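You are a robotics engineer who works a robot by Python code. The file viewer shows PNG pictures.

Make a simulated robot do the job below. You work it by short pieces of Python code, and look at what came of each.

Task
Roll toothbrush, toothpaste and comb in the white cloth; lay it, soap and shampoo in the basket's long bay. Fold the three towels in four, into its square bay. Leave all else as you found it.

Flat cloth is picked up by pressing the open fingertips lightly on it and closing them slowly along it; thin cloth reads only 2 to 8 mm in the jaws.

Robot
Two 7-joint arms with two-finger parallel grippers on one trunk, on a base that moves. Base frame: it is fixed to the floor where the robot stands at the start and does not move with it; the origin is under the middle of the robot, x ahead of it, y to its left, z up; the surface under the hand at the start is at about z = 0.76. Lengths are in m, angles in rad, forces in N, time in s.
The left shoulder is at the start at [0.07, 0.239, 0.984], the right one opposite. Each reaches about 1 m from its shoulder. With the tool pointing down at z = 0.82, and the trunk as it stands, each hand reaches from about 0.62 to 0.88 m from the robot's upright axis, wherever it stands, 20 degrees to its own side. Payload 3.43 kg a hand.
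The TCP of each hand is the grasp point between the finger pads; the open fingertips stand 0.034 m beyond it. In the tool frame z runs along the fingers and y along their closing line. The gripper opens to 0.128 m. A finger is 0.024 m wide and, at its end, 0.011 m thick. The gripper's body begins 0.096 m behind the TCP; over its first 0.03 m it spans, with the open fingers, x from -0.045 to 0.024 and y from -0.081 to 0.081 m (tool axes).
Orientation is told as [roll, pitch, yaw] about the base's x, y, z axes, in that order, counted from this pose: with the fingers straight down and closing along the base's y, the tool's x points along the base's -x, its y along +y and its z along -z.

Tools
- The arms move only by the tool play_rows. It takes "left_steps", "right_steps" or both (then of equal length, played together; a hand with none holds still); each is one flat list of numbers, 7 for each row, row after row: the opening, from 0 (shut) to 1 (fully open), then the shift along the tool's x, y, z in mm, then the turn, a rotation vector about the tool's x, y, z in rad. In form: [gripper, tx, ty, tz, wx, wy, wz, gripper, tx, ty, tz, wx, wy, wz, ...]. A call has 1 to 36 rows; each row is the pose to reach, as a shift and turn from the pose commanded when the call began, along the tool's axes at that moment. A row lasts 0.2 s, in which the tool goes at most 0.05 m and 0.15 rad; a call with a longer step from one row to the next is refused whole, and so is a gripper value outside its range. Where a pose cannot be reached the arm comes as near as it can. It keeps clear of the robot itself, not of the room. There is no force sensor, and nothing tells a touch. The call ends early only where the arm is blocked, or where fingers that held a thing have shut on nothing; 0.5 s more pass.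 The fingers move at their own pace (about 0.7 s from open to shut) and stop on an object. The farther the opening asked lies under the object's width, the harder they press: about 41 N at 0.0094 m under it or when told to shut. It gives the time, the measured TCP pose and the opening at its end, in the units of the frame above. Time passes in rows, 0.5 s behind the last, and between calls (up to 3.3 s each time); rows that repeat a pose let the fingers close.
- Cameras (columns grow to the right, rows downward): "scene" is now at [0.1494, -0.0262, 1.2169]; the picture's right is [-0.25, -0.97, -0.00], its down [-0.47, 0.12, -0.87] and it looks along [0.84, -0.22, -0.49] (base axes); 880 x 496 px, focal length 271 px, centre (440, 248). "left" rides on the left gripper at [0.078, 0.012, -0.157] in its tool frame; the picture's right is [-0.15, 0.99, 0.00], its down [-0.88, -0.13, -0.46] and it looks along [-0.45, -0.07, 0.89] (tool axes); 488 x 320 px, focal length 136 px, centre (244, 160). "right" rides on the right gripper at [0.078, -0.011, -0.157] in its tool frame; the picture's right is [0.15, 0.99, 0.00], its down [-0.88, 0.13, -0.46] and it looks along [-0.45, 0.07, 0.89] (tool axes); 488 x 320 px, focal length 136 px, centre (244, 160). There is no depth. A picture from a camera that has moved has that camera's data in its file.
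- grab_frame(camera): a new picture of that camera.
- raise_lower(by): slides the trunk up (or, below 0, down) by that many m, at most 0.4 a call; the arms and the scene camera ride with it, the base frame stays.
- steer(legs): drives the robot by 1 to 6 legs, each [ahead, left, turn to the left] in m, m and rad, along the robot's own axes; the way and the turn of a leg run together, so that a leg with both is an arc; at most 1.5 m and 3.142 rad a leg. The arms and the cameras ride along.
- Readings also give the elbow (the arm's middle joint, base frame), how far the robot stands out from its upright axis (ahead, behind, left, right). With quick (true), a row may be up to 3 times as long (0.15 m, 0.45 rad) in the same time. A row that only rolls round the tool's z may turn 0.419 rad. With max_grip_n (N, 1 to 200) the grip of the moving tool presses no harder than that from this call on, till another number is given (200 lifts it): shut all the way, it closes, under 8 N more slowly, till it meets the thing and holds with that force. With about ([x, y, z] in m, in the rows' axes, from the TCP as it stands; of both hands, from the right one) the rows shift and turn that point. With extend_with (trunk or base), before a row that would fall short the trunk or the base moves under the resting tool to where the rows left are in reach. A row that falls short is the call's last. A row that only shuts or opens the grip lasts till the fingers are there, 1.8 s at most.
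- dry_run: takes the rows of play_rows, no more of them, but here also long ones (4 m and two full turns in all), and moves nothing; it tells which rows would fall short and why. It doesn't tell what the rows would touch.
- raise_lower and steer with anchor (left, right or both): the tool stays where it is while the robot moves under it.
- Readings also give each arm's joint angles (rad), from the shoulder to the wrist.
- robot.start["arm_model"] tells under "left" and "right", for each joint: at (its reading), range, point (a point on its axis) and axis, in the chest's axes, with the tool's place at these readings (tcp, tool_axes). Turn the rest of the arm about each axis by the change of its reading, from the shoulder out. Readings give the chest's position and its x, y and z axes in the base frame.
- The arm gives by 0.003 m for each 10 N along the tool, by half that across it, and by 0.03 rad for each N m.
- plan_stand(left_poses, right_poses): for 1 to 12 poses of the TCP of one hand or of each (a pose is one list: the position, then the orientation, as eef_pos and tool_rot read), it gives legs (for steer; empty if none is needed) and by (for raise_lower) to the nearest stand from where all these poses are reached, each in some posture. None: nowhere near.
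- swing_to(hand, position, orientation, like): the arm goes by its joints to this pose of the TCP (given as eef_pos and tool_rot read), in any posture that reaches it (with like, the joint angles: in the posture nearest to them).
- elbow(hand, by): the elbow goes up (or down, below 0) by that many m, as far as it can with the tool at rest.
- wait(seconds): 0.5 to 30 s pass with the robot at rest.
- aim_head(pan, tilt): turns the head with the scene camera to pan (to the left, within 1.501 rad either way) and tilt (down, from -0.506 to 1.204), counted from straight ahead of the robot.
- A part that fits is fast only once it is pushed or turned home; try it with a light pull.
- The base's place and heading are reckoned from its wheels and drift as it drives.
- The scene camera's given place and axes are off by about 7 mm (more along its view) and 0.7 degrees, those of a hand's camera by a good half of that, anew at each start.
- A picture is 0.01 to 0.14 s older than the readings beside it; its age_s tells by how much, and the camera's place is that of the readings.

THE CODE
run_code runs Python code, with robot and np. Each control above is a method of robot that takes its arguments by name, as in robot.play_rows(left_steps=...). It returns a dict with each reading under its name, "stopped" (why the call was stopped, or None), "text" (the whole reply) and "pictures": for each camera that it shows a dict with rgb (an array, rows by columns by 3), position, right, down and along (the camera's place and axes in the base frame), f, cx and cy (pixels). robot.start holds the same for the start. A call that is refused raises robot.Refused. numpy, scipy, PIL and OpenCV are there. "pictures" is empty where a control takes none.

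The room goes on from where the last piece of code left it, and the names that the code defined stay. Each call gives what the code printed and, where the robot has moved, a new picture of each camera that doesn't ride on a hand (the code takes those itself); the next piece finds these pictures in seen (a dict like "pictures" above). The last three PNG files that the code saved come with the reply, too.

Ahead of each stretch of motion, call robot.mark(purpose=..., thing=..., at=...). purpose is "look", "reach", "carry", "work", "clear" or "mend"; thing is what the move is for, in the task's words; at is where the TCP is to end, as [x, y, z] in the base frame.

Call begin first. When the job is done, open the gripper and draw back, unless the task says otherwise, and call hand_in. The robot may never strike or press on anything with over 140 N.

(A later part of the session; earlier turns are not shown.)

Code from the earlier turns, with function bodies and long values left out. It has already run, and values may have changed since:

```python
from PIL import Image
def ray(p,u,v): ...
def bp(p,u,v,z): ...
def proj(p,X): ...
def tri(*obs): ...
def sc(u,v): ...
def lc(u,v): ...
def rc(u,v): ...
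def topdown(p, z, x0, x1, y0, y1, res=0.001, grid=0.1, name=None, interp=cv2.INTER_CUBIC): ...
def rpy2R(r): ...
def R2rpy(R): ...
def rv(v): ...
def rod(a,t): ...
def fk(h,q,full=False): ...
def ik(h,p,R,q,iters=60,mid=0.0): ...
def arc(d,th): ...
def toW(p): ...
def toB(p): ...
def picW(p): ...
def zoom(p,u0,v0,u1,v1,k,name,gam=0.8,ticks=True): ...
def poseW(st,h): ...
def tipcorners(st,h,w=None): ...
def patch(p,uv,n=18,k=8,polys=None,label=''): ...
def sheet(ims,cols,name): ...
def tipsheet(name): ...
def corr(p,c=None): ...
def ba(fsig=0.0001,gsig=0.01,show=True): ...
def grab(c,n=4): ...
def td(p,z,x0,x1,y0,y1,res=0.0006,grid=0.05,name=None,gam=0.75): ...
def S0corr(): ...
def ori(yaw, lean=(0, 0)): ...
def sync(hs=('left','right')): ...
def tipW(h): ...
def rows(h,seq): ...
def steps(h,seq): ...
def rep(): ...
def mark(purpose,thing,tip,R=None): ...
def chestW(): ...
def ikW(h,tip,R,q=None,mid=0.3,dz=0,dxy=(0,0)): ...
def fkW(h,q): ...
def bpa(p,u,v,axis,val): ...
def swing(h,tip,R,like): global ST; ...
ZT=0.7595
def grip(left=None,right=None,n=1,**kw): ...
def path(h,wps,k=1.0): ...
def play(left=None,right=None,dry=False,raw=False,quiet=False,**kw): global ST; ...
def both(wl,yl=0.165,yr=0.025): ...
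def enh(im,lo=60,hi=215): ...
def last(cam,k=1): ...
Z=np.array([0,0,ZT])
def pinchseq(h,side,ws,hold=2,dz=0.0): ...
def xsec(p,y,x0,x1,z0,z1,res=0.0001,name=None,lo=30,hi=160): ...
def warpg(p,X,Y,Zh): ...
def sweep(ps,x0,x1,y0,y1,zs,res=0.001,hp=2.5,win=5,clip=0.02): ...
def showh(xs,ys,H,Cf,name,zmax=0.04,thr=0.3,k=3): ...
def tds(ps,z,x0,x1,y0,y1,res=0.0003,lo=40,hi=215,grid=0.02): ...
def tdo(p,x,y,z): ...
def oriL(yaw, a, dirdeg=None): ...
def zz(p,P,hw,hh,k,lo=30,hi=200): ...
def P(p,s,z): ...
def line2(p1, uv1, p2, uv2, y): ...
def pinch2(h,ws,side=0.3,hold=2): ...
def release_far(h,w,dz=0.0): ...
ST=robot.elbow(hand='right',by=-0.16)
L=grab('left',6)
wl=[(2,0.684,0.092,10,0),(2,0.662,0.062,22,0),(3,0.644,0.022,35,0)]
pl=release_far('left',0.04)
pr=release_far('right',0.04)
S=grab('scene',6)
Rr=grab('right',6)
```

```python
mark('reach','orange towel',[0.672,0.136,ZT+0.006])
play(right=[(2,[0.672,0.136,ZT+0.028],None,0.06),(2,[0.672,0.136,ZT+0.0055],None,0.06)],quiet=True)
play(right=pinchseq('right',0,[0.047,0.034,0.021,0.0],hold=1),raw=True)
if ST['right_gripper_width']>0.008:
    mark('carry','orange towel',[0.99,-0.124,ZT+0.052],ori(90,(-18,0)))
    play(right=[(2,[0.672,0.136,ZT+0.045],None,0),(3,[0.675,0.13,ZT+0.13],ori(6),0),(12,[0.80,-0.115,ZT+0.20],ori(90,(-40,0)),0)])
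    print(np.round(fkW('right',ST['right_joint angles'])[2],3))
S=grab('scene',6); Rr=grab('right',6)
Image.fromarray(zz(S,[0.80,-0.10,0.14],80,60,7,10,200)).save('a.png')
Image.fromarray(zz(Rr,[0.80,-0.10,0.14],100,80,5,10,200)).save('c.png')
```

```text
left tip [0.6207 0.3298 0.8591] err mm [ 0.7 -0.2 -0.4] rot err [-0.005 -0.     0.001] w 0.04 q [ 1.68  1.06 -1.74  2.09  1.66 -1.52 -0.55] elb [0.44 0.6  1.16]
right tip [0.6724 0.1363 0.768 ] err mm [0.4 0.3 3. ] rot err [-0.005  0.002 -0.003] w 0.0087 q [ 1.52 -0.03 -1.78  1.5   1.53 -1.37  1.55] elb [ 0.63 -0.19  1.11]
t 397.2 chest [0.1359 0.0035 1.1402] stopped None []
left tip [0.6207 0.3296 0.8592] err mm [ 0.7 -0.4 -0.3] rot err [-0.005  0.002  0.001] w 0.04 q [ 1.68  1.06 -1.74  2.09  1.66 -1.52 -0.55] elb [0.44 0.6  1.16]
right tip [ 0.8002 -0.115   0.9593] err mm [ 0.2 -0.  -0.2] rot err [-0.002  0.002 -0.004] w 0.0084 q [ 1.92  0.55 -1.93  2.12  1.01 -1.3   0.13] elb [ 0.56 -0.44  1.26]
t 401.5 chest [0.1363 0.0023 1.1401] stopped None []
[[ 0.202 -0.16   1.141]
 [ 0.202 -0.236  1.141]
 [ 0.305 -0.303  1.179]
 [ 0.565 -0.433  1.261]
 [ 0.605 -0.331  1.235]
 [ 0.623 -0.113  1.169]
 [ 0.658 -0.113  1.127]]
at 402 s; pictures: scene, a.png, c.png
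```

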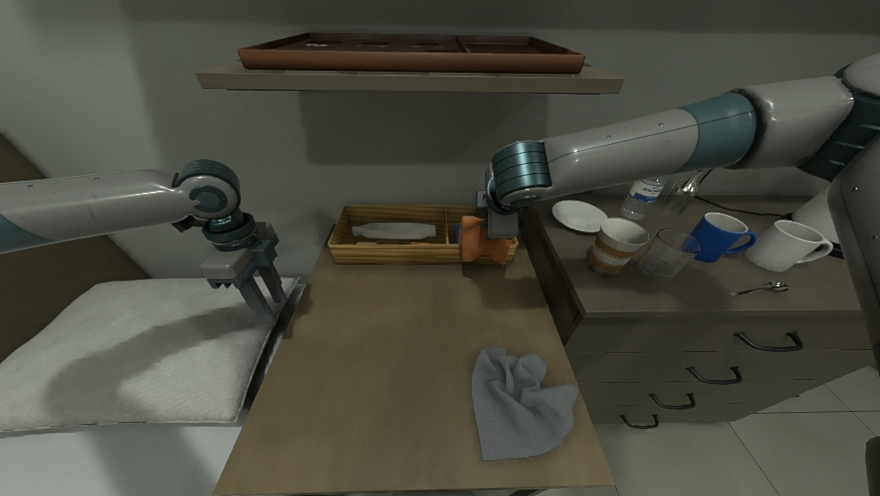

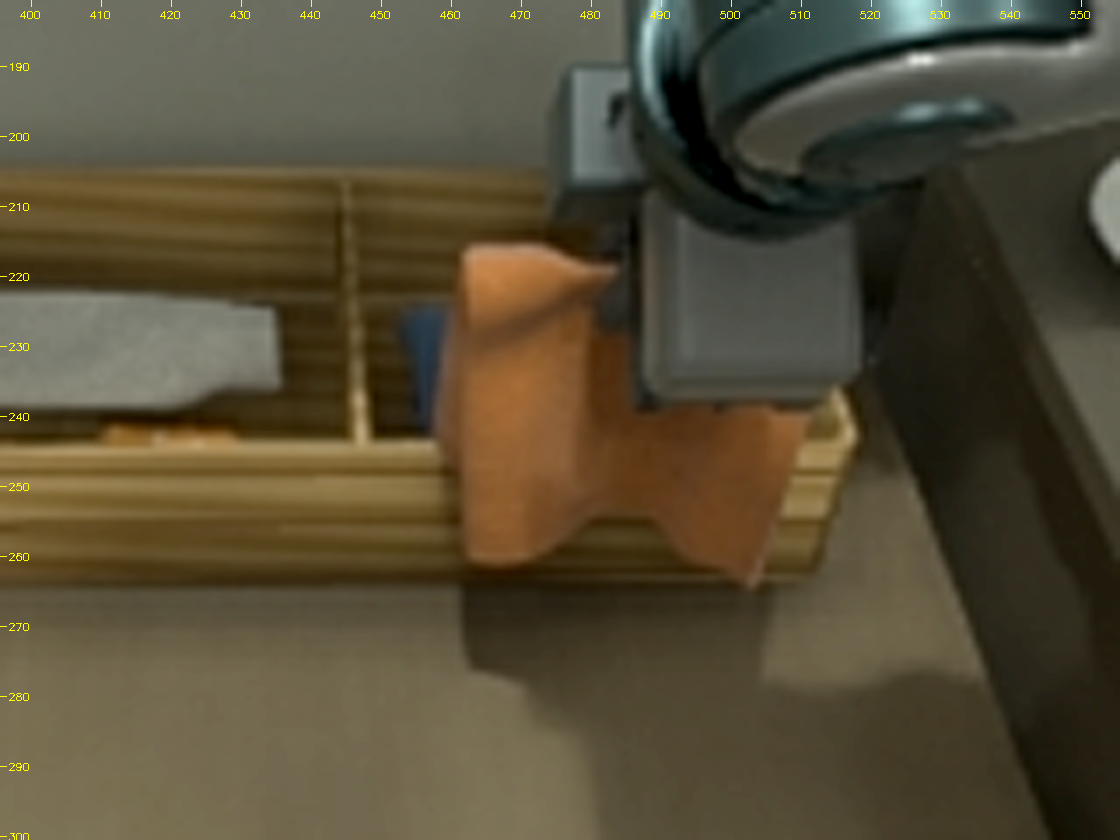

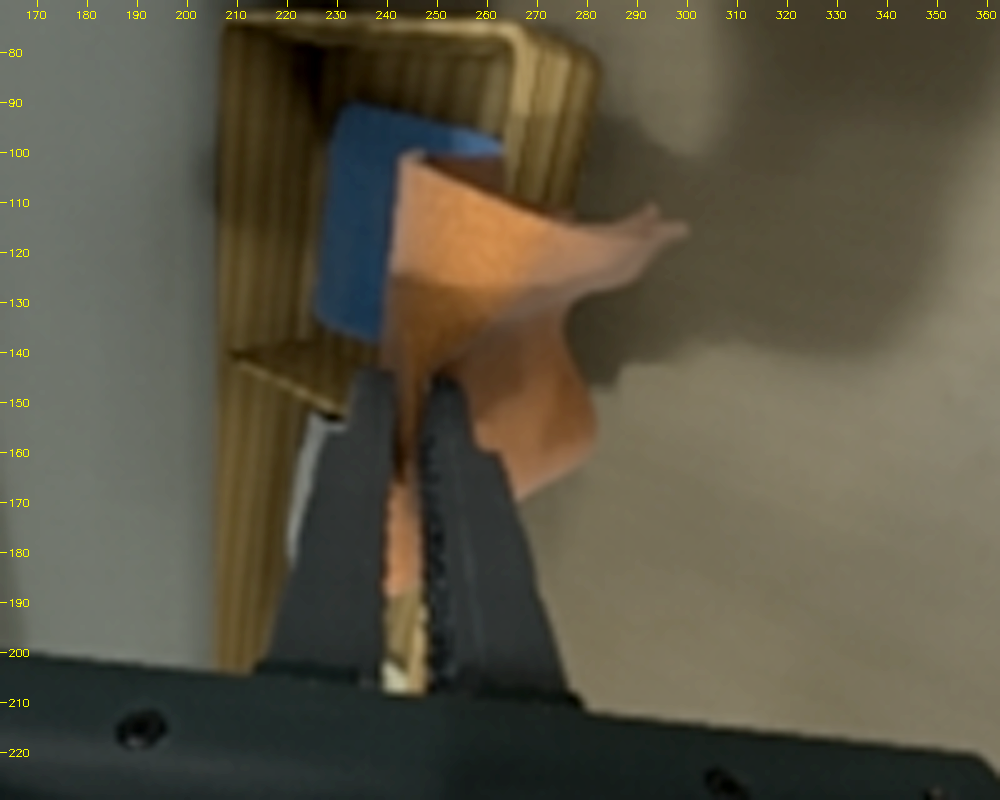

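```python
ST=robot.elbow(hand='right',by=-0.10)
yy=-0.124
play(right=[(3,[0.912,yy,ZT+0.198],ori(90,(-42,0)),0),(2,[0.916,yy,ZT+0.155],ori(90,(-36,0)),0),(2,[0.942,yy,ZT+0.124],ori(90,(-30,0)),0),(2,[0.972,yy,ZT+0.09],ori(90,(-23,0)),0),(3,[0.998,yy,ZT+0.05],ori(90,(-17,0)),0)])
print(np.round(fkW('right',ST['right_joint angles'])[2],3))
S=grab('scene',6); Rr=grab('right',6)
Image.fromarray(zz(S,[0.97,-0.12,0.04],60,45,9,10,160)).save('a.png')
Image.fromarray(zz(Rr,[0.95,-0.12,0.04],90,70,6,10,160)).save('c.png')
```

```text
left tip [0.6208 0.3299 0.859 ] err mm [ 0.8 -0.1 -0.5] rot err [-0.005 -0.     0.001] w 0.04 q [ 1.68  1.06 -1.74  2.09  1.66 -1.52 -0.55] elb [0.44 0.6  1.16]
right tip [ 0.9994 -0.1237  0.8098] err mm [1.4 0.3 0.3] rot err [ 0.    -0.005  0.003] w 0.0084 q [ 1.47  0.22 -1.55  0.85  1.31 -1.26 -0.9 ] elb [ 0.62 -0.3   1.1 ]
t 406.8 chest [0.137  0.003  1.1398] stopped None []
[[ 0.203 -0.159  1.141]
 [ 0.203 -0.236  1.141]
 [ 0.328 -0.263  1.128]
 [ 0.626 -0.296  1.097]
 [ 0.732 -0.259  1.087]
 [ 0.916 -0.124  1.071]
 [ 0.932 -0.124  1.018]]
at 407 s; pictures: scene, a.png, c.png
```

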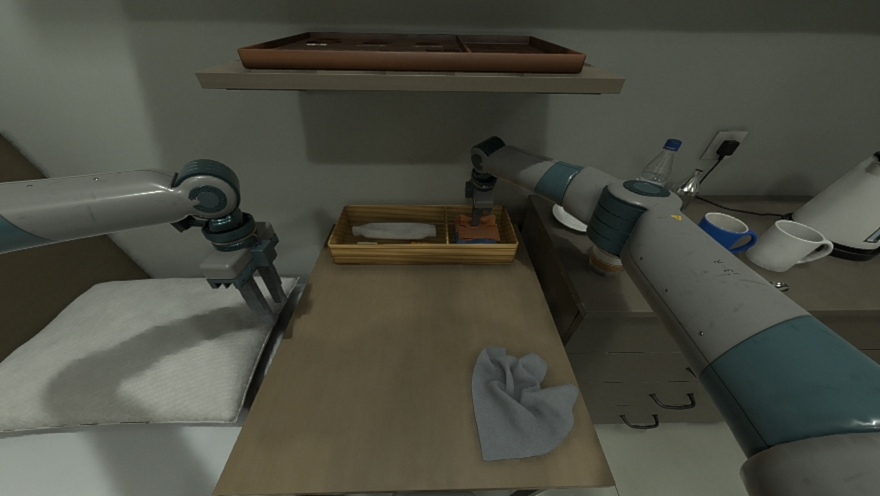

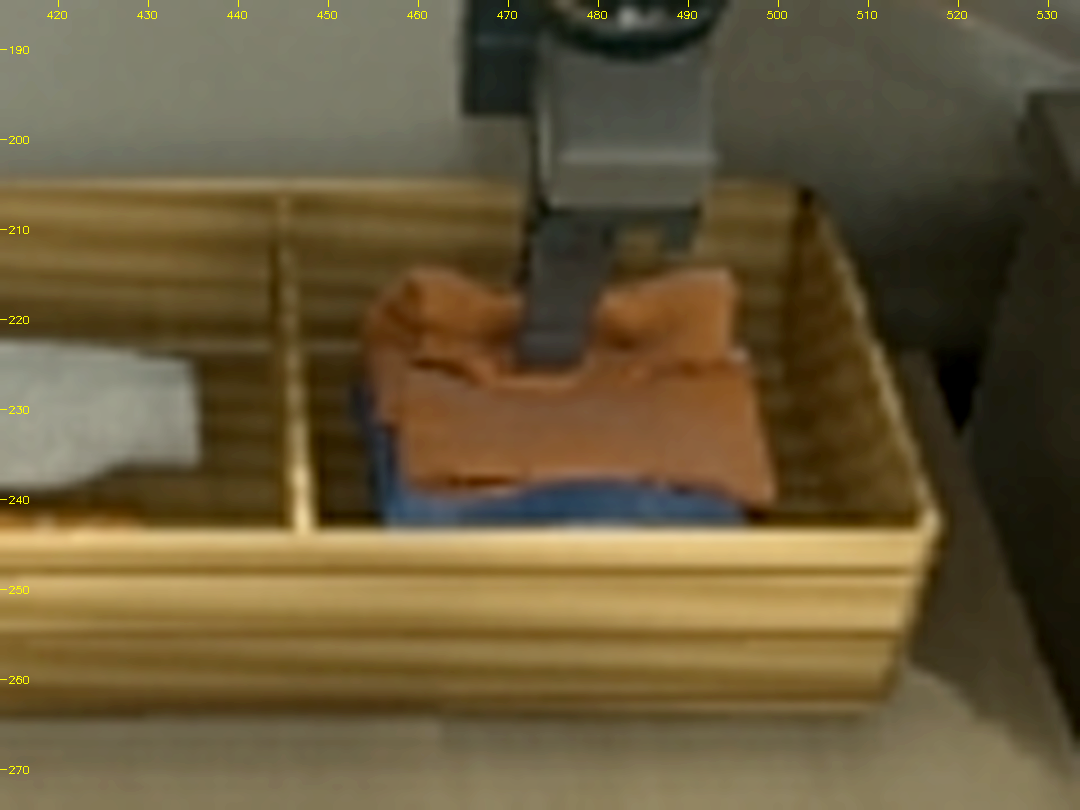

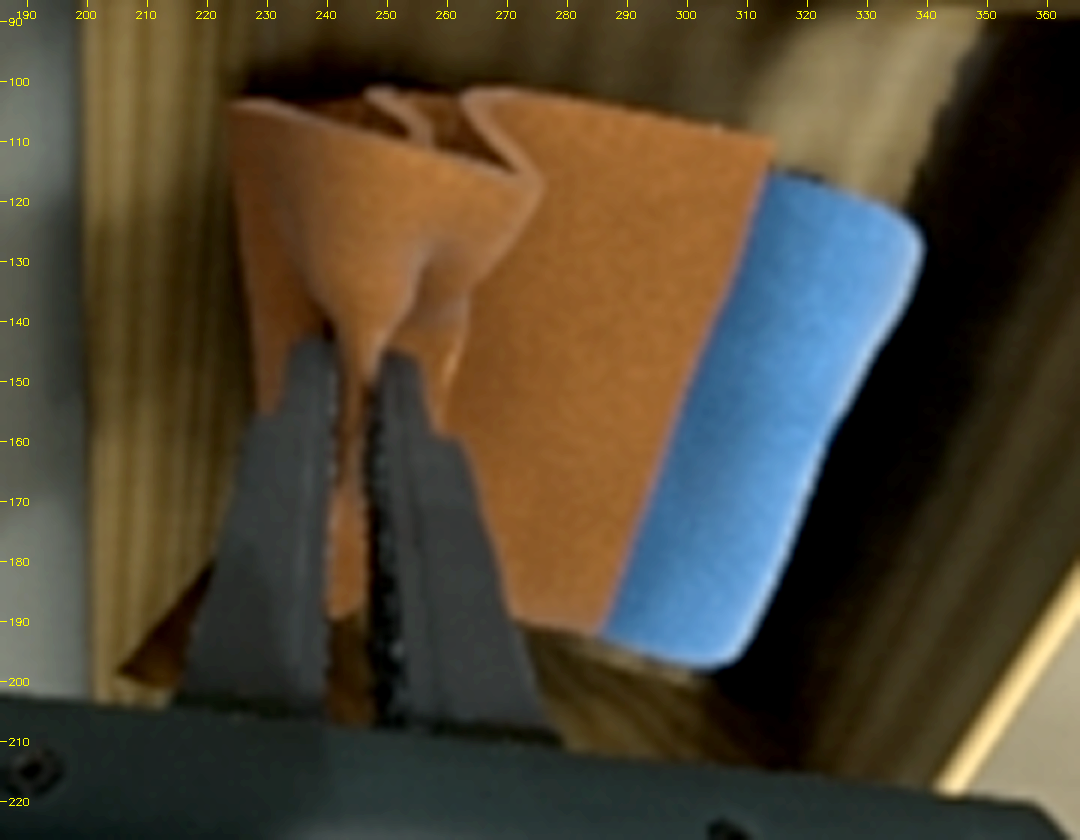

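```python
for a,b in(((499.5,240),(314.5,109.5)),((459,239),(286,191.5)),((494,214.5),(276,117)),((497,224),(263,101))):
    X,e=tri((S,*a),(Rr,*b)); print(np.round(X-Z,3),e)
Image.fromarray(enh(td(Rr,ZT+0.045,0.84,1.07,-0.24,0.0,res=0.0003,grid=0.02),10,160)).save('b.png')
Image.fromarray(xsec(Rr,-0.19,0.88,1.06,0.0,0.1,res=0.0002,lo=10,hi=160)).save('a.png')
```

```text
[ 0.922 -0.194  0.041] [array([0.1, 0. ]), array([-0.2,  0.3])]
[ 0.921 -0.069  0.044] [array([0.1, 0.1]), array([-0.1,  0.1])]
[ 0.964 -0.179  0.105] [array([2. , 0.7]), array([-4. ,  6.2])]
[ 0.984 -0.193  0.056] [array([0.1, 0. ]), array([-0.2,  0.3])]
at 407 s; pictures: b.png, a.png
```

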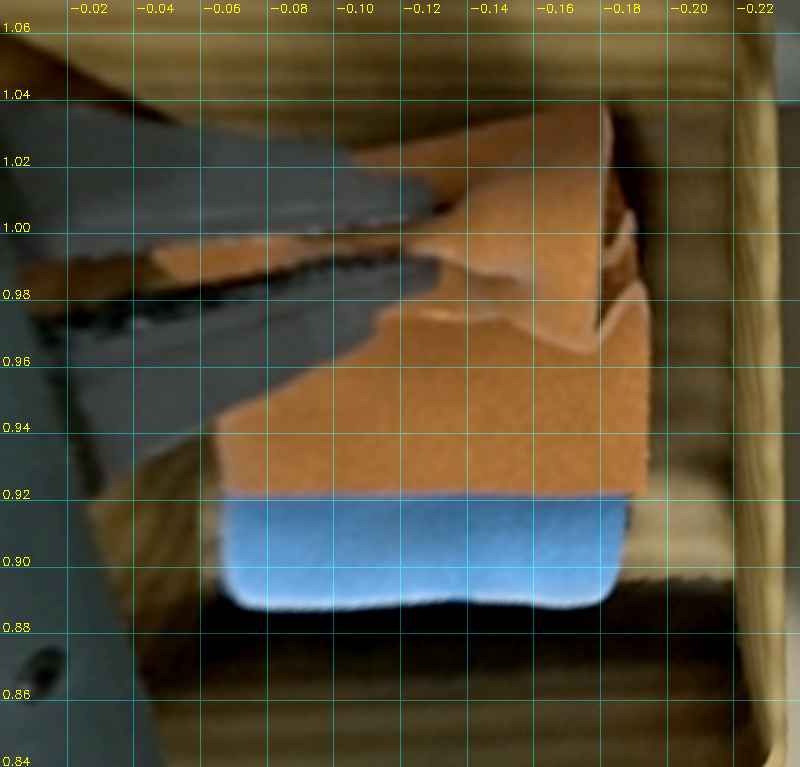

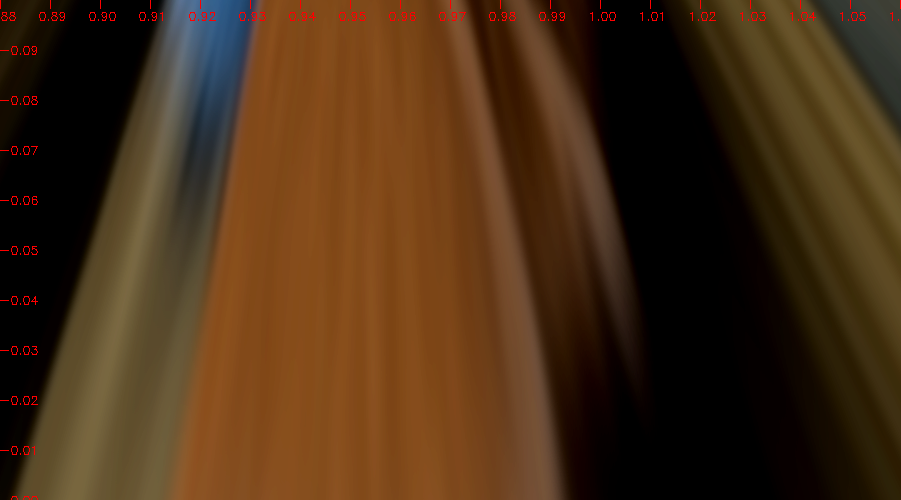

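```python
mark('mend','orange towel',[0.997,-0.124,ZT+0.056],ori(90,(-15,0)))
play(right=[(3,[0.965,yy,ZT+0.135],ori(90,(-26,0)),0),(2,[0.925,yy,ZT+0.165],ori(90,(-31,0)),0),(2,[0.884,yy,ZT+0.165],ori(90,(-31,0)),0),(1,[0.884,yy,ZT+0.152],None,0)])
S=grab('scene',4); Rr=grab('right',4)
Image.fromarray(zz(S,[0.92,-0.12,0.06],60,45,9,10,160)).save('a.png')
Image.fromarray(zz(Rr,[0.92,-0.12,0.06],90,70,6,10,160)).save('c.png')
print(np.round(fkW('right',ST['right_joint angles'])[2],3))
```

```text
left tip [0.6211 0.3296 0.859 ] err mm [ 1.1 -0.4 -0.5] rot err [-0.005  0.002  0.001] w 0.04 q [ 1.68  1.06 -1.74  2.09  1.66 -1.52 -0.55] elb [0.44 0.6  1.16]
right tip [ 0.8845 -0.1239  0.9113] err mm [ 0.5  0.1 -0.2] rot err [-0.002  0.007  0.   ] w 0.0084 q [ 1.6   0.52 -1.6   1.72  1.09 -1.37 -0.32] elb [ 0.59 -0.43  1.15]
t 409.0 chest [0.137  0.0024 1.1386] stopped None []
[[ 0.203 -0.16   1.139]
 [ 0.203 -0.236  1.139]
 [ 0.314 -0.301  1.143]
 [ 0.589 -0.423  1.151]
 [ 0.659 -0.335  1.151]
 [ 0.743 -0.122  1.147]
 [ 0.771 -0.122  1.1  ]]
at 410 s; pictures: scene, a.png, c.png
```

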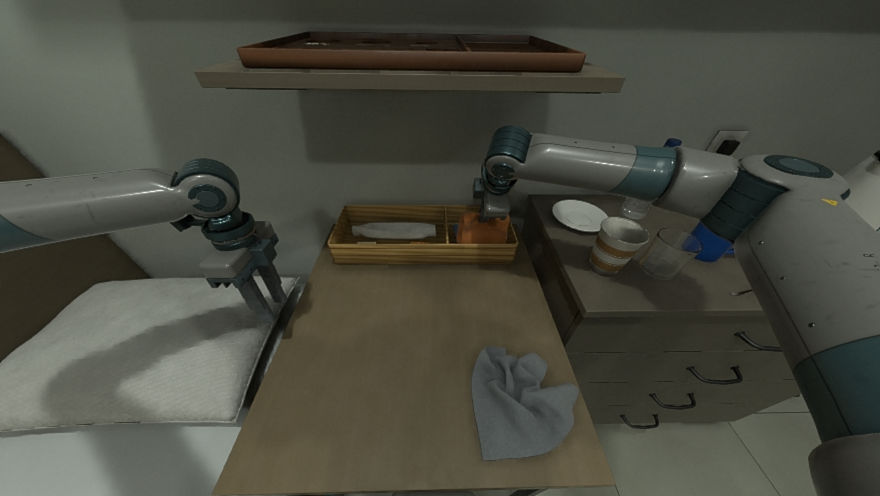

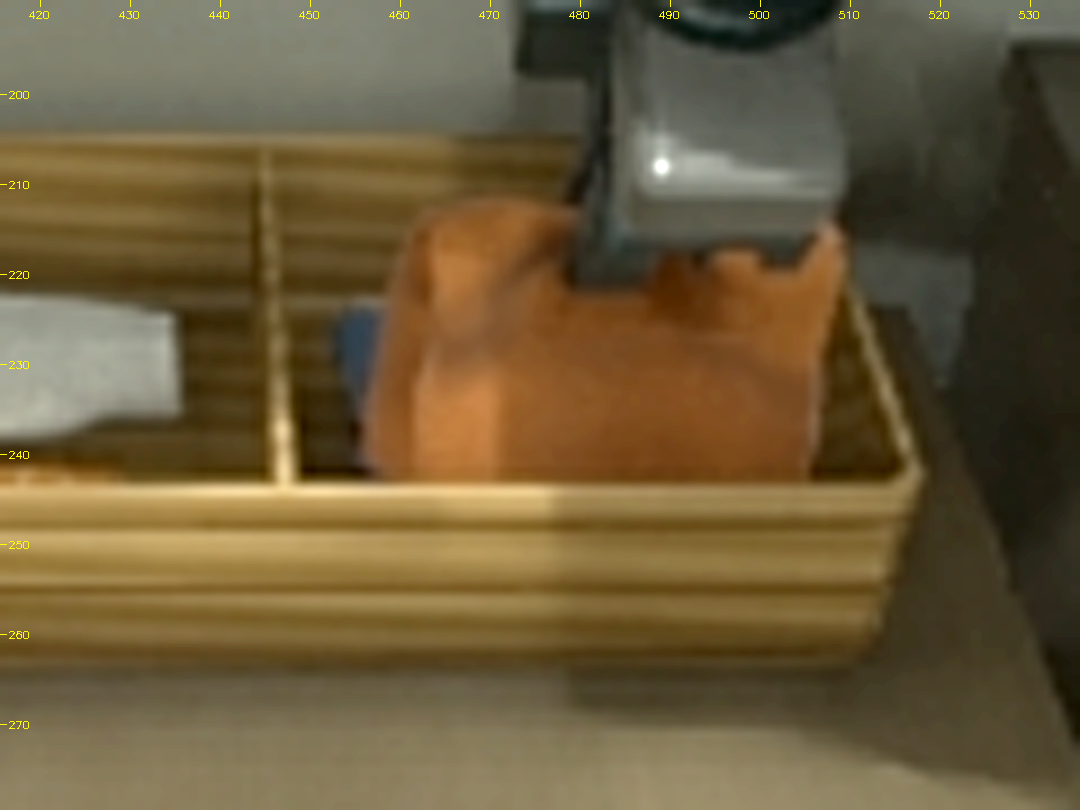

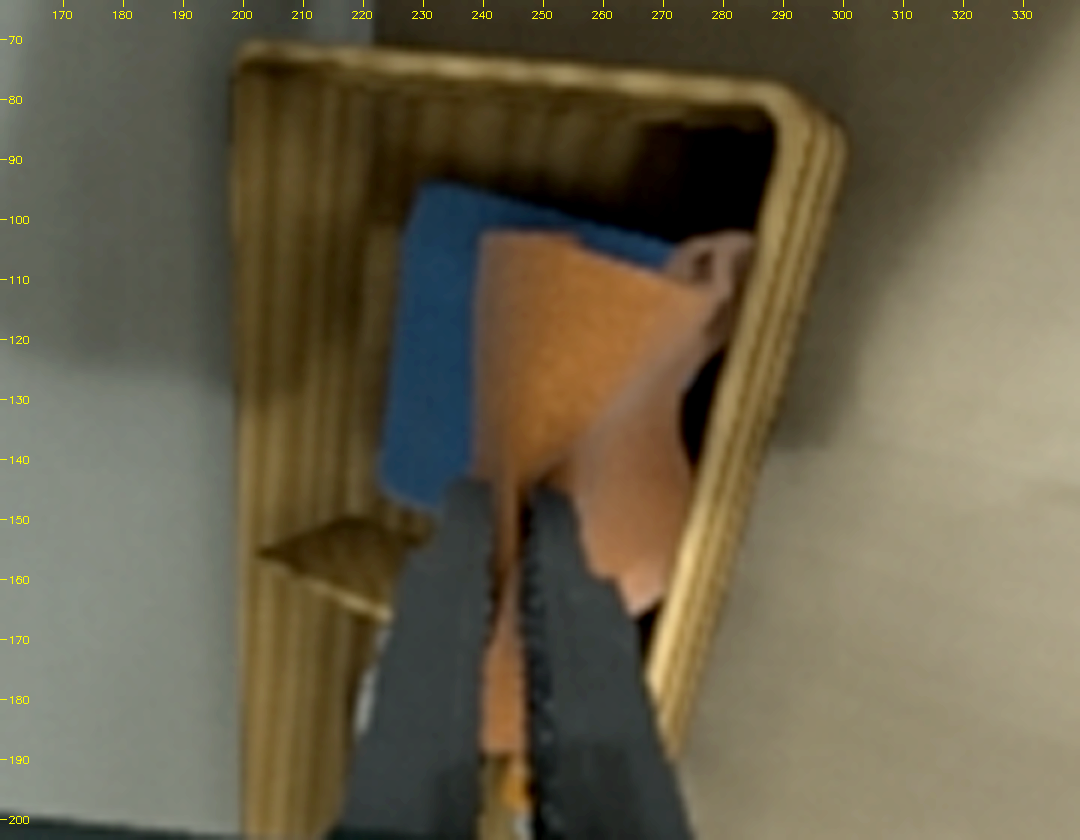

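```python
mark('carry','orange towel',[0.995,-0.124,ZT+0.058],ori(90,(-14,0)))
play(right=[(2,[0.908,yy,ZT+0.137],ori(90,(-26,0)),0),(2,[0.942,yy,ZT+0.113],ori(90,(-20,0)),0),(2,[0.973,yy,ZT+0.085],ori(90,(-15,0)),0),(2,[0.995,yy,ZT+0.058],ori(90,(-13,0)),0)])
S=grab('scene',6); Rr=grab('right',6)
Image.fromarray(zz(S,[0.97,-0.12,0.04],60,45,9,10,160)).save('a.png')
Image.fromarray(zz(Rr,[0.95,-0.12,0.04],90,70,6,10,160)).save('c.png')
```

```text
left tip [0.6209 0.3298 0.8591] err mm [ 0.9 -0.2 -0.4] rot err [-0.005 -0.     0.001] w 0.04 q [ 1.69  1.06 -1.74  2.09  1.66 -1.52 -0.55] elb [0.44 0.6  1.16]
right tip [ 0.9959 -0.1233  0.8169] err mm [ 0.9  0.7 -0.6] rot err [ 0.004 -0.005  0.003] w 0.0084 q [ 1.48  0.17 -1.54  0.74  1.37 -1.32 -0.99] elb [ 0.63 -0.28  1.1 ]
t 412.1 chest [0.1371 0.0028 1.1386] stopped None []
at 412 s; pictures: scene, a.png, c.png
```

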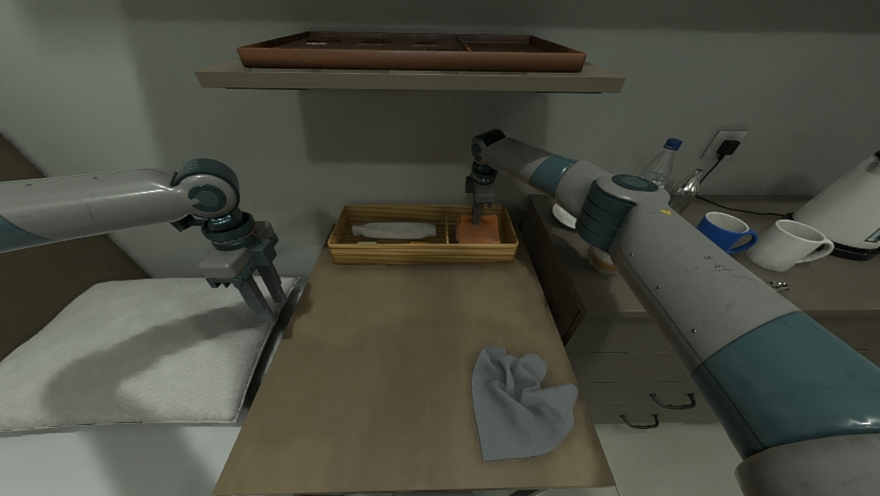

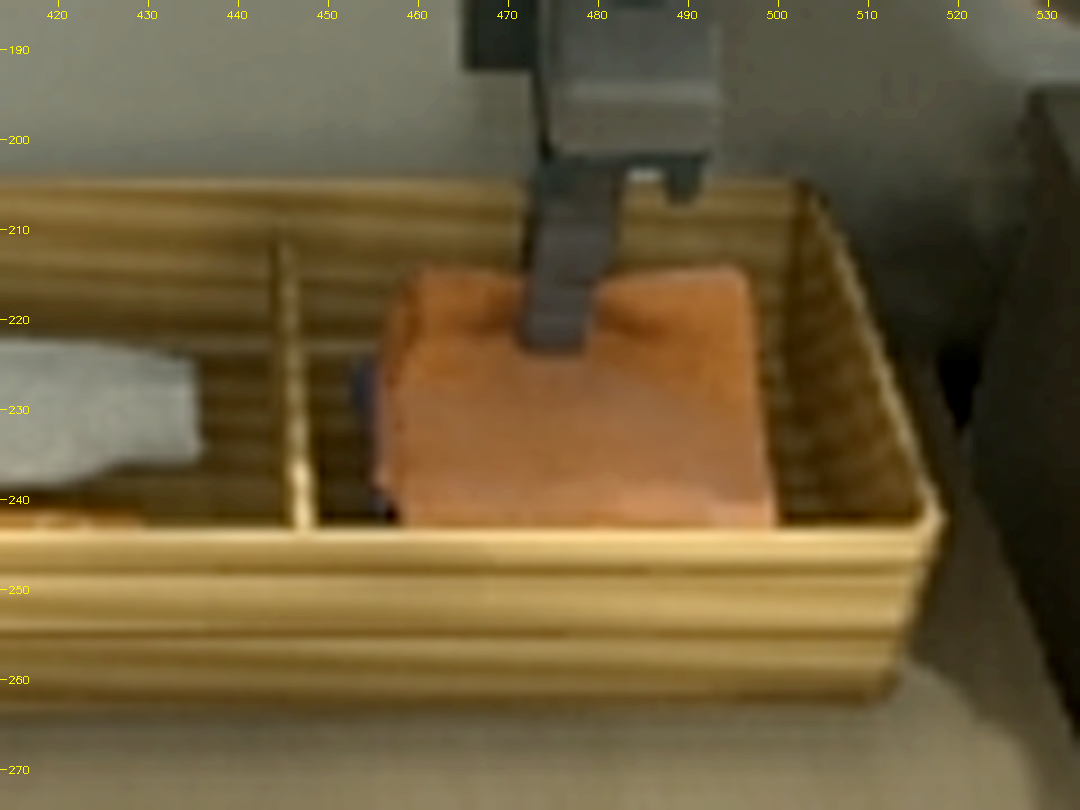

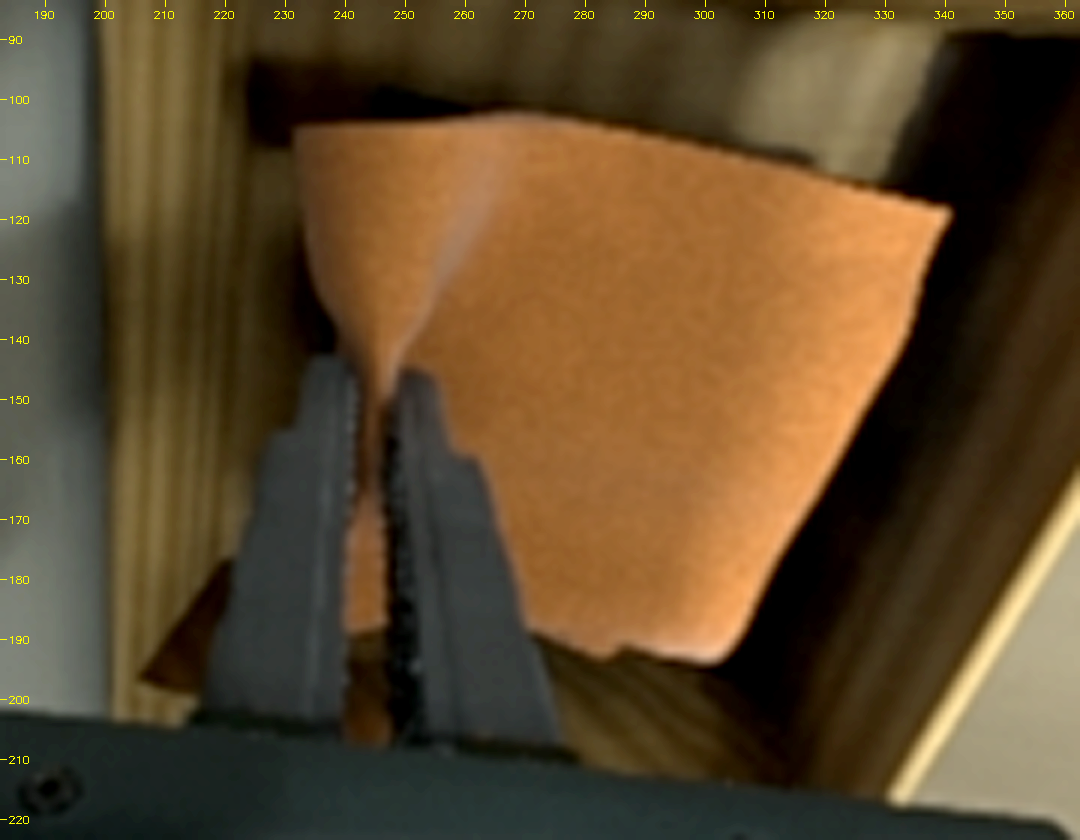

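```python
mark('clear','orange towel',[0.96,-0.124,ZT+0.14])
play(right=[(3,[1.002,yy,ZT+0.063],ori(90,(-15,0)),0.04),(2,[0.995,yy,ZT+0.10],ori(90,(-16,0)),0.04),(3,[0.93,yy,ZT+0.135],ori(90,(-16,0)),0.04)])
S=grab('scene',8); Rr=grab('right',8); R_o1=Rr
Image.fromarray(zz(S,[0.97,-0.12,0.04],60,45,9,10,160)).save('a.png')
Image.fromarray(zz(Rr,[0.95,-0.12,0.04],70,55,7,10,160)).save('c.png')
# can the left hand reach the gray towel's near corner from here?
play(left=[(14,[0.42,-0.08,ZT+0.06],ori(-88),0.036),(3,[0.413,-0.097,ZT+0.003],None,0.036)],dry=True)
play(right=[(14,[0.49,-0.25,ZT+0.06],ori(140),0.036),(3,[0.497,-0.268,ZT+0.003],None,0.036)],dry=True)
None
```

```text
left tip [0.6209 0.3301 0.859 ] err mm [ 0.9  0.1 -0.5] rot err [-0.005  0.002  0.001] w 0.04 q [ 1.69  1.06 -1.75  2.09  1.66 -1.52 -0.55] elb [0.44 0.6  1.16]
right tip [ 0.9306 -0.1235  0.8946] err mm [0.6 0.5 0.1] rot err [-0.002 -0.002  0.002] w 0.0403 q [ 1.6   0.37 -1.57  1.26  1.37 -1.41 -0.67] elb [ 0.61 -0.36  1.15]
t 414.2 chest [0.1369 0.0028 1.1373] stopped None []
rows 17 k 1.0 max step {'left': array([0.047, 0.008])} every row is in reach
rows 17 k 1.0 max step {'right': array([0.048, 0.081])} right hand would fall short: row 12, 13, 14, 15 (row 12: joint 4 at its end (1 is at the shoulder); short by 0.006 m and 0.017 rad; another posture of the arm reaches the last pose; with extend_with the robot looks for a place from which the rows are in reach)
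at 414 s; pictures: scene, a.png, c.png
```

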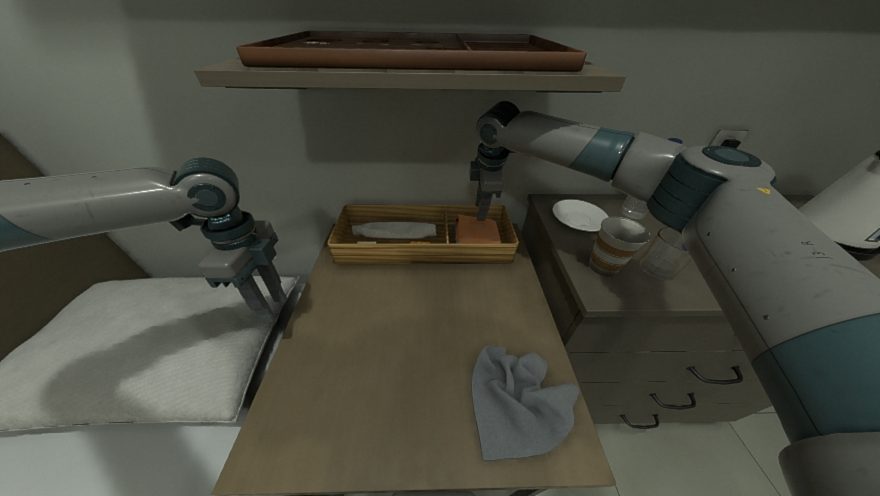

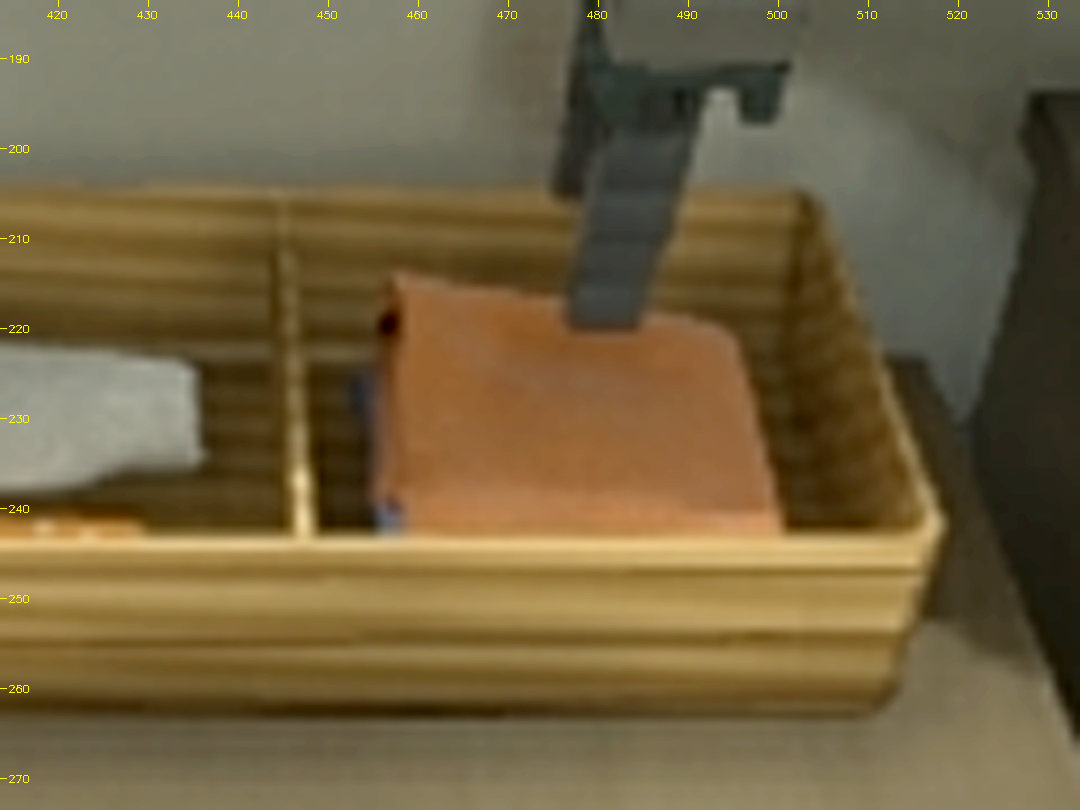

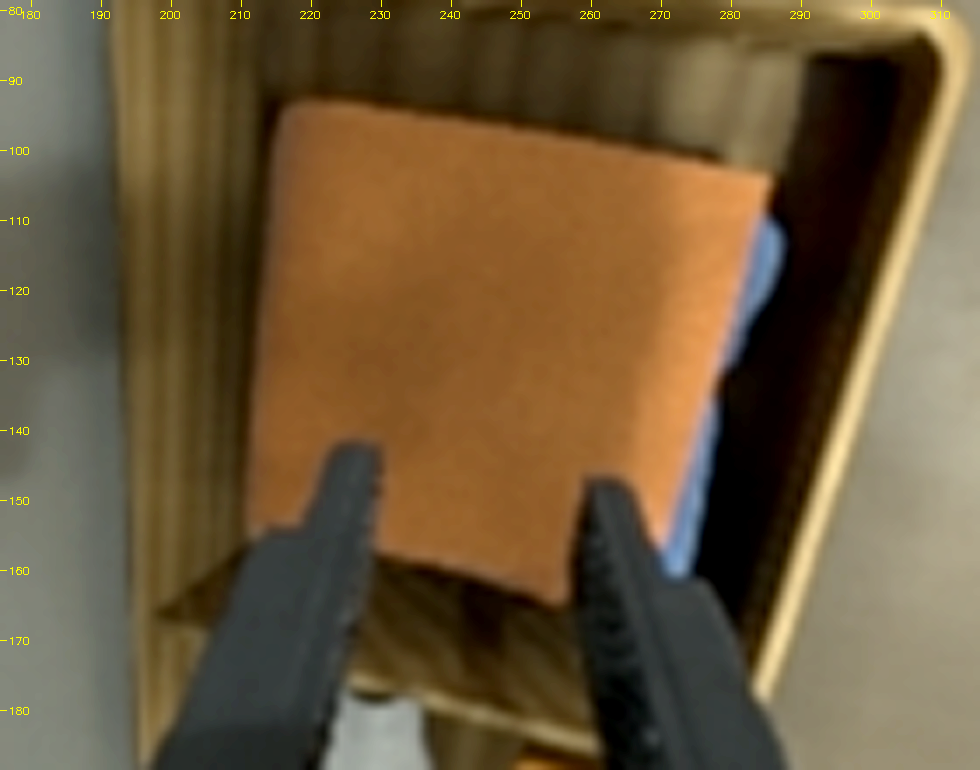

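```python
mark('reach','gray towel',[0.413,-0.097,ZT+0.003])
play(left=[(10,[0.435,-0.055,ZT+0.075],ori(-88),0.036),(2,[0.42,-0.085,ZT+0.05],None,0.036)],
     right=[(5,[0.74,-0.17,ZT+0.125],ori(105,(-6,0)),0.036),(7,[0.535,-0.255,ZT+0.075],ori(135,(4,0)),0.036)])
S=grab('scene',8); L=grab('left',8); Rr=grab('right',8)
tds([S,L,Rr],0.004,0.36,0.61,-0.33,-0.04,res=0.0003,lo=10,hi=200)
```

```text
left tip [ 0.4207 -0.0851  0.8097] err mm [ 0.7 -0.1  0.2] rot err [ 0.    -0.002 -0.   ] w 0.0371 q [ 1.55 -0.07 -1.74  2.26  1.44 -1.45  0.81] elb [0.63 0.18 1.13]
right tip [ 0.536  -0.2541  0.8337] err mm [ 1.   0.9 -0.8] rot err [ 0.001 -0.002 -0.   ] w 0.0374 q [ 1.51  0.99 -1.61  2.39  1.54 -1.54 -0.96] elb [ 0.46 -0.58  1.12]
t 418.3 chest [ 0.1361 -0.0003  1.1393] stopped None []
at 418 s; pictures: scene, a.png, b.png, c.png
```

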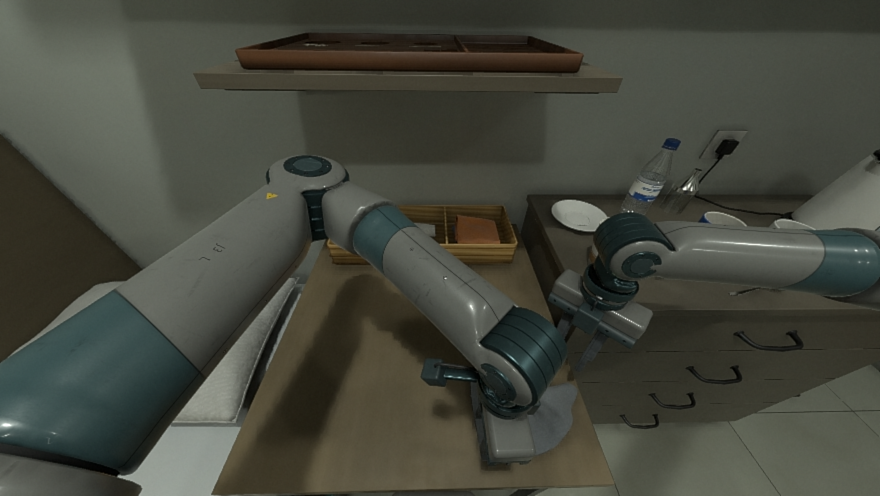

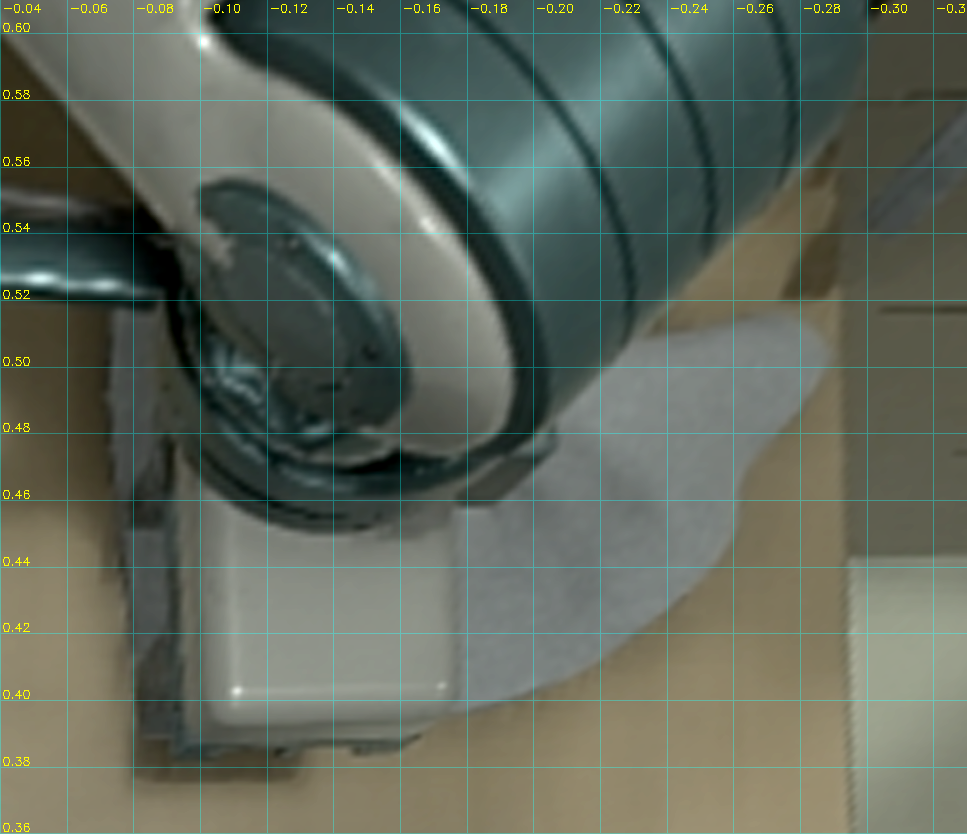

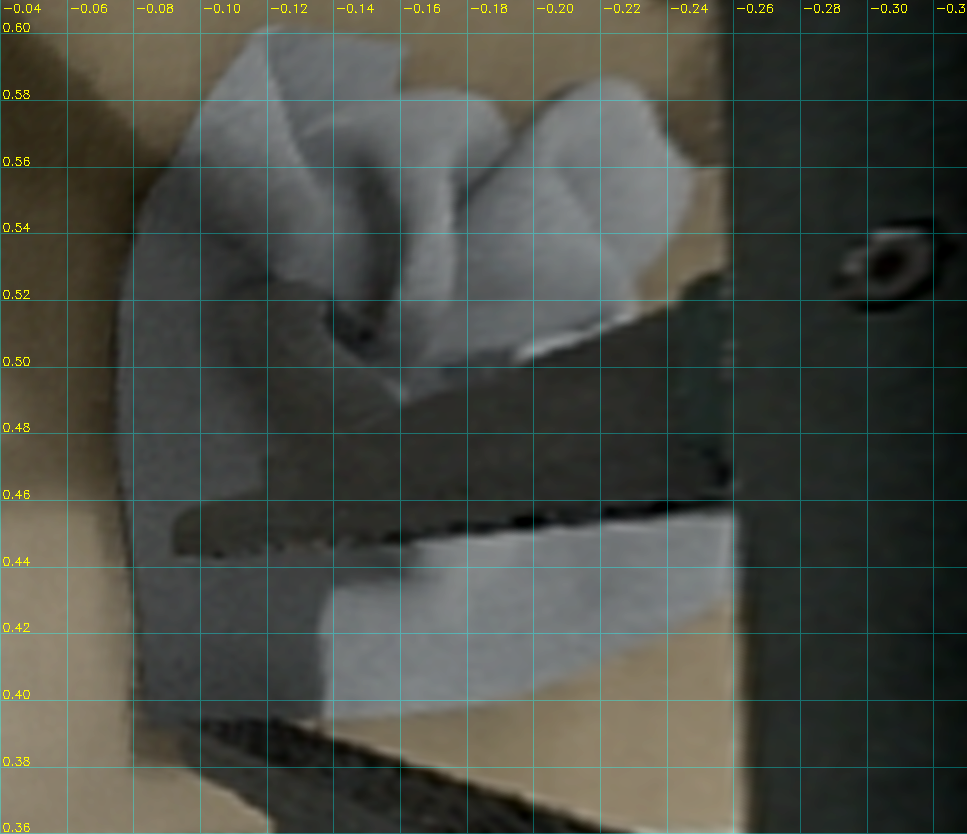

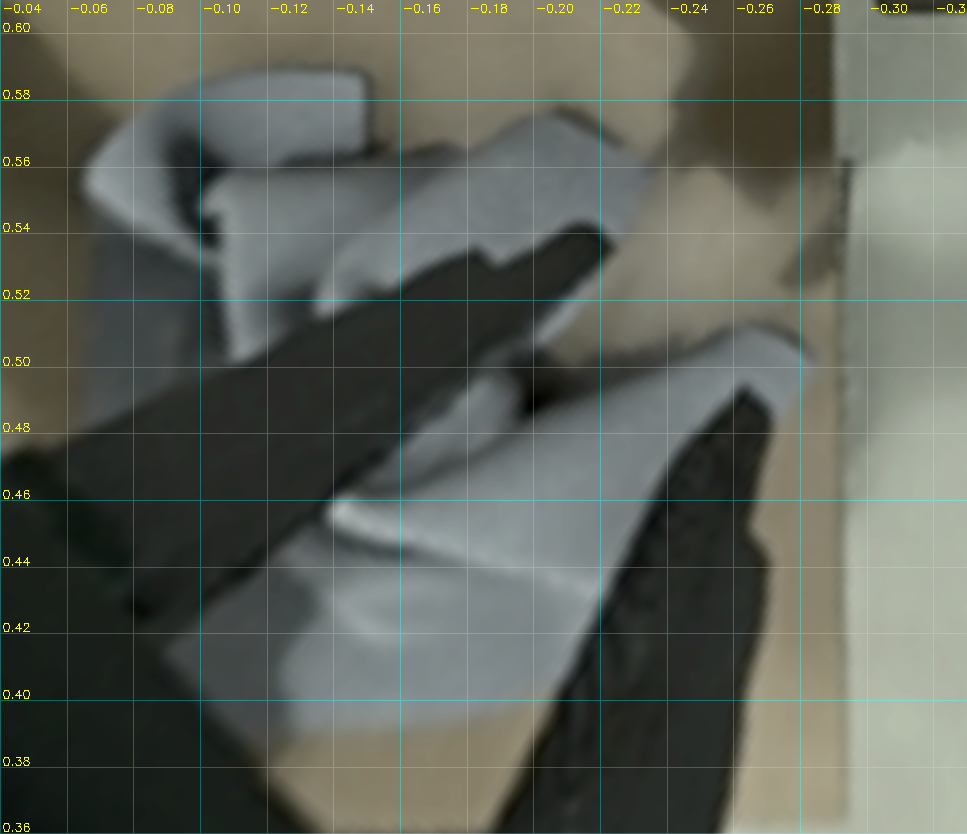

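```python
RB=ori(144,(3.2,-2.4))
play(left=[(2,[0.414,-0.096,ZT+0.02],None,0.036),(2,[0.414,-0.096,ZT+0.0025],None,0.036)],
     right=[(2,[0.497,-0.265,ZT+0.028],ori(143,(5,-3)),0.03),(2,[0.4952,-0.265,ZT+0.0035],RB,0.03)])
play(left=pinchseq('left',0.3,[0.026,0.014,0.0],hold=1),right=pinchseq('right',-0.3,[0.022,0.013,0.0],hold=1),raw=True)
L2=grab('left',6); Rr2=grab('right',6)
sheet([enh(zoom(L2,190,100,300,190,6,None),10,180),enh(zoom(Rr2,190,100,300,190,6,None),10,180)],2,'a.png')
WL=[(3,[0.44,-0.055,ZT+0.07],None,0),(5,[0.53,0.10,ZT+0.19],ori(-90),0),(5,[0.595,0.247,ZT+0.275],None,0)]
WRr=[(3,[0.525,-0.235,ZT+0.07],ori(126,(4,0)),0),(5,[0.565,-0.11,ZT+0.19],ori(102),0),(5,[0.595,0.023,ZT+0.275],ori(90),0)]
play(left=WL,right=WRr,dry=True); None
```

```text
left tip [ 0.4143 -0.0961  0.763 ] err mm [ 0.3 -0.1  1. ] rot err [ 0.    -0.002 -0.001] w 0.0342 q [ 1.48 -0.11 -1.84  2.21  1.33 -1.43  0.82] elb [0.62 0.16 1.09]
right tip [ 0.4957 -0.2637  0.7649] err mm [0.5 1.3 1.9] rot err [ 0.004 -0.001 -0.001] w 0.0304 q [ 1.36  1.07 -1.71  2.47  1.31 -1.41 -1.1 ] elb [ 0.43 -0.6   1.09]
t 419.9 chest [ 0.1352 -0.0003  1.1398] stopped None []
left tip [ 0.4178 -0.0961  0.7632] err mm [-0.5 -0.3  1.2] rot err [ 0.002  0.002 -0.001] w 0.0052 q [ 1.48 -0.1  -1.84  2.21  1.34 -1.42  0.8 ] elb [0.62 0.17 1.09]
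right tip [ 0.4975 -0.2613  0.7651] err mm [0.1 0.7 2.1] rot err [0.002 0.001 0.004] w 0.0049 q [ 1.36  1.06 -1.71  2.46  1.31 -1.42 -1.1 ] elb [ 0.43 -0.6   1.09]
t 426.2 chest [ 0.1349 -0.0003  1.1398] stopped None []
rows 13 k 1.0 max step {'left': array([0.048, 0.009]), 'right': array([0.042, 0.119])} every row is in reach
at 426 s; pictures: scene, a.png
```

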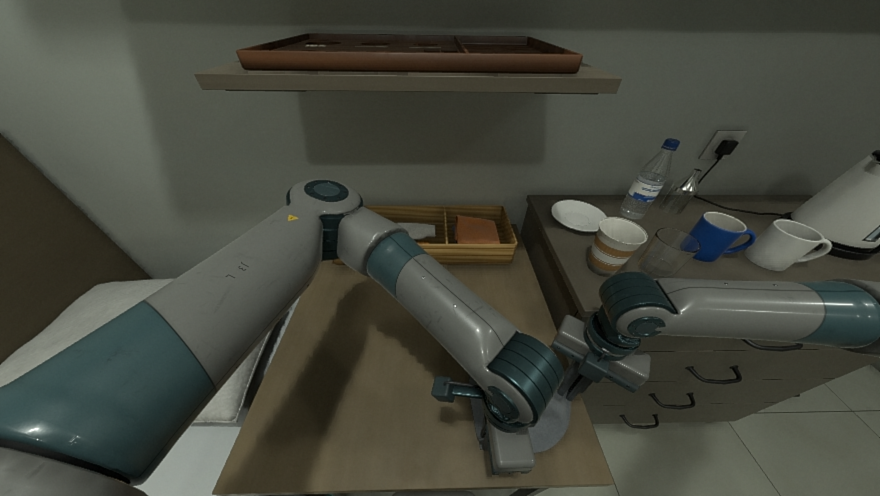

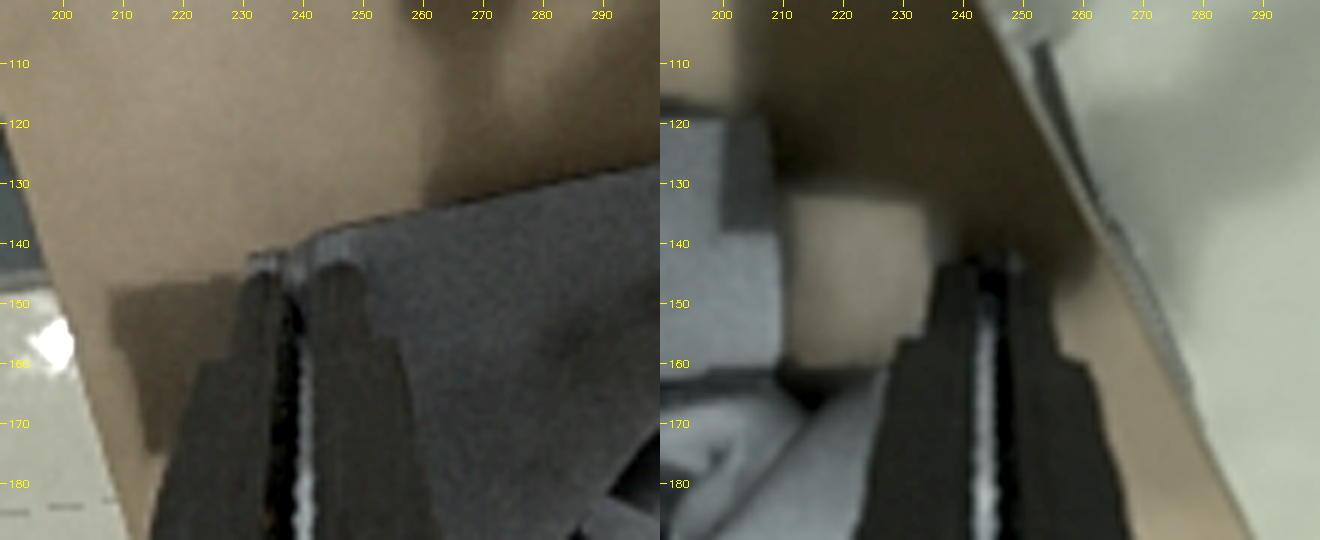

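```python
mark('work','gray towel',[0.595,0.023,ZT+0.275])
play(left=WL,right=WRr)
S=grab('scene',6)
Image.fromarray(zoom(S,240,140,540,420,3.5,None,gam=0.7)).save('a.png')
```

```text
left tip [0.5953 0.2486 1.0342] err mm [ 0.3  1.6 -0.3] rot err [-0.004  0.002 -0.   ] w 0.0052 q [ 1.88  0.91 -1.45  2.17  1.94 -1.75 -0.26] elb [0.48 0.56 1.23]
right tip [0.5953 0.0259 1.0352] err mm [0.3 2.9 0.7] rot err [-0.     0.002  0.002] w 0.0035 q [ 1.87  0.24 -1.44  1.92  1.91 -1.66  0.13] elb [ 0.6  -0.31  1.27]
t 429.4 chest [0.1365 0.0027 1.1407] stopped None []
at 430 s; pictures: scene, a.png
```

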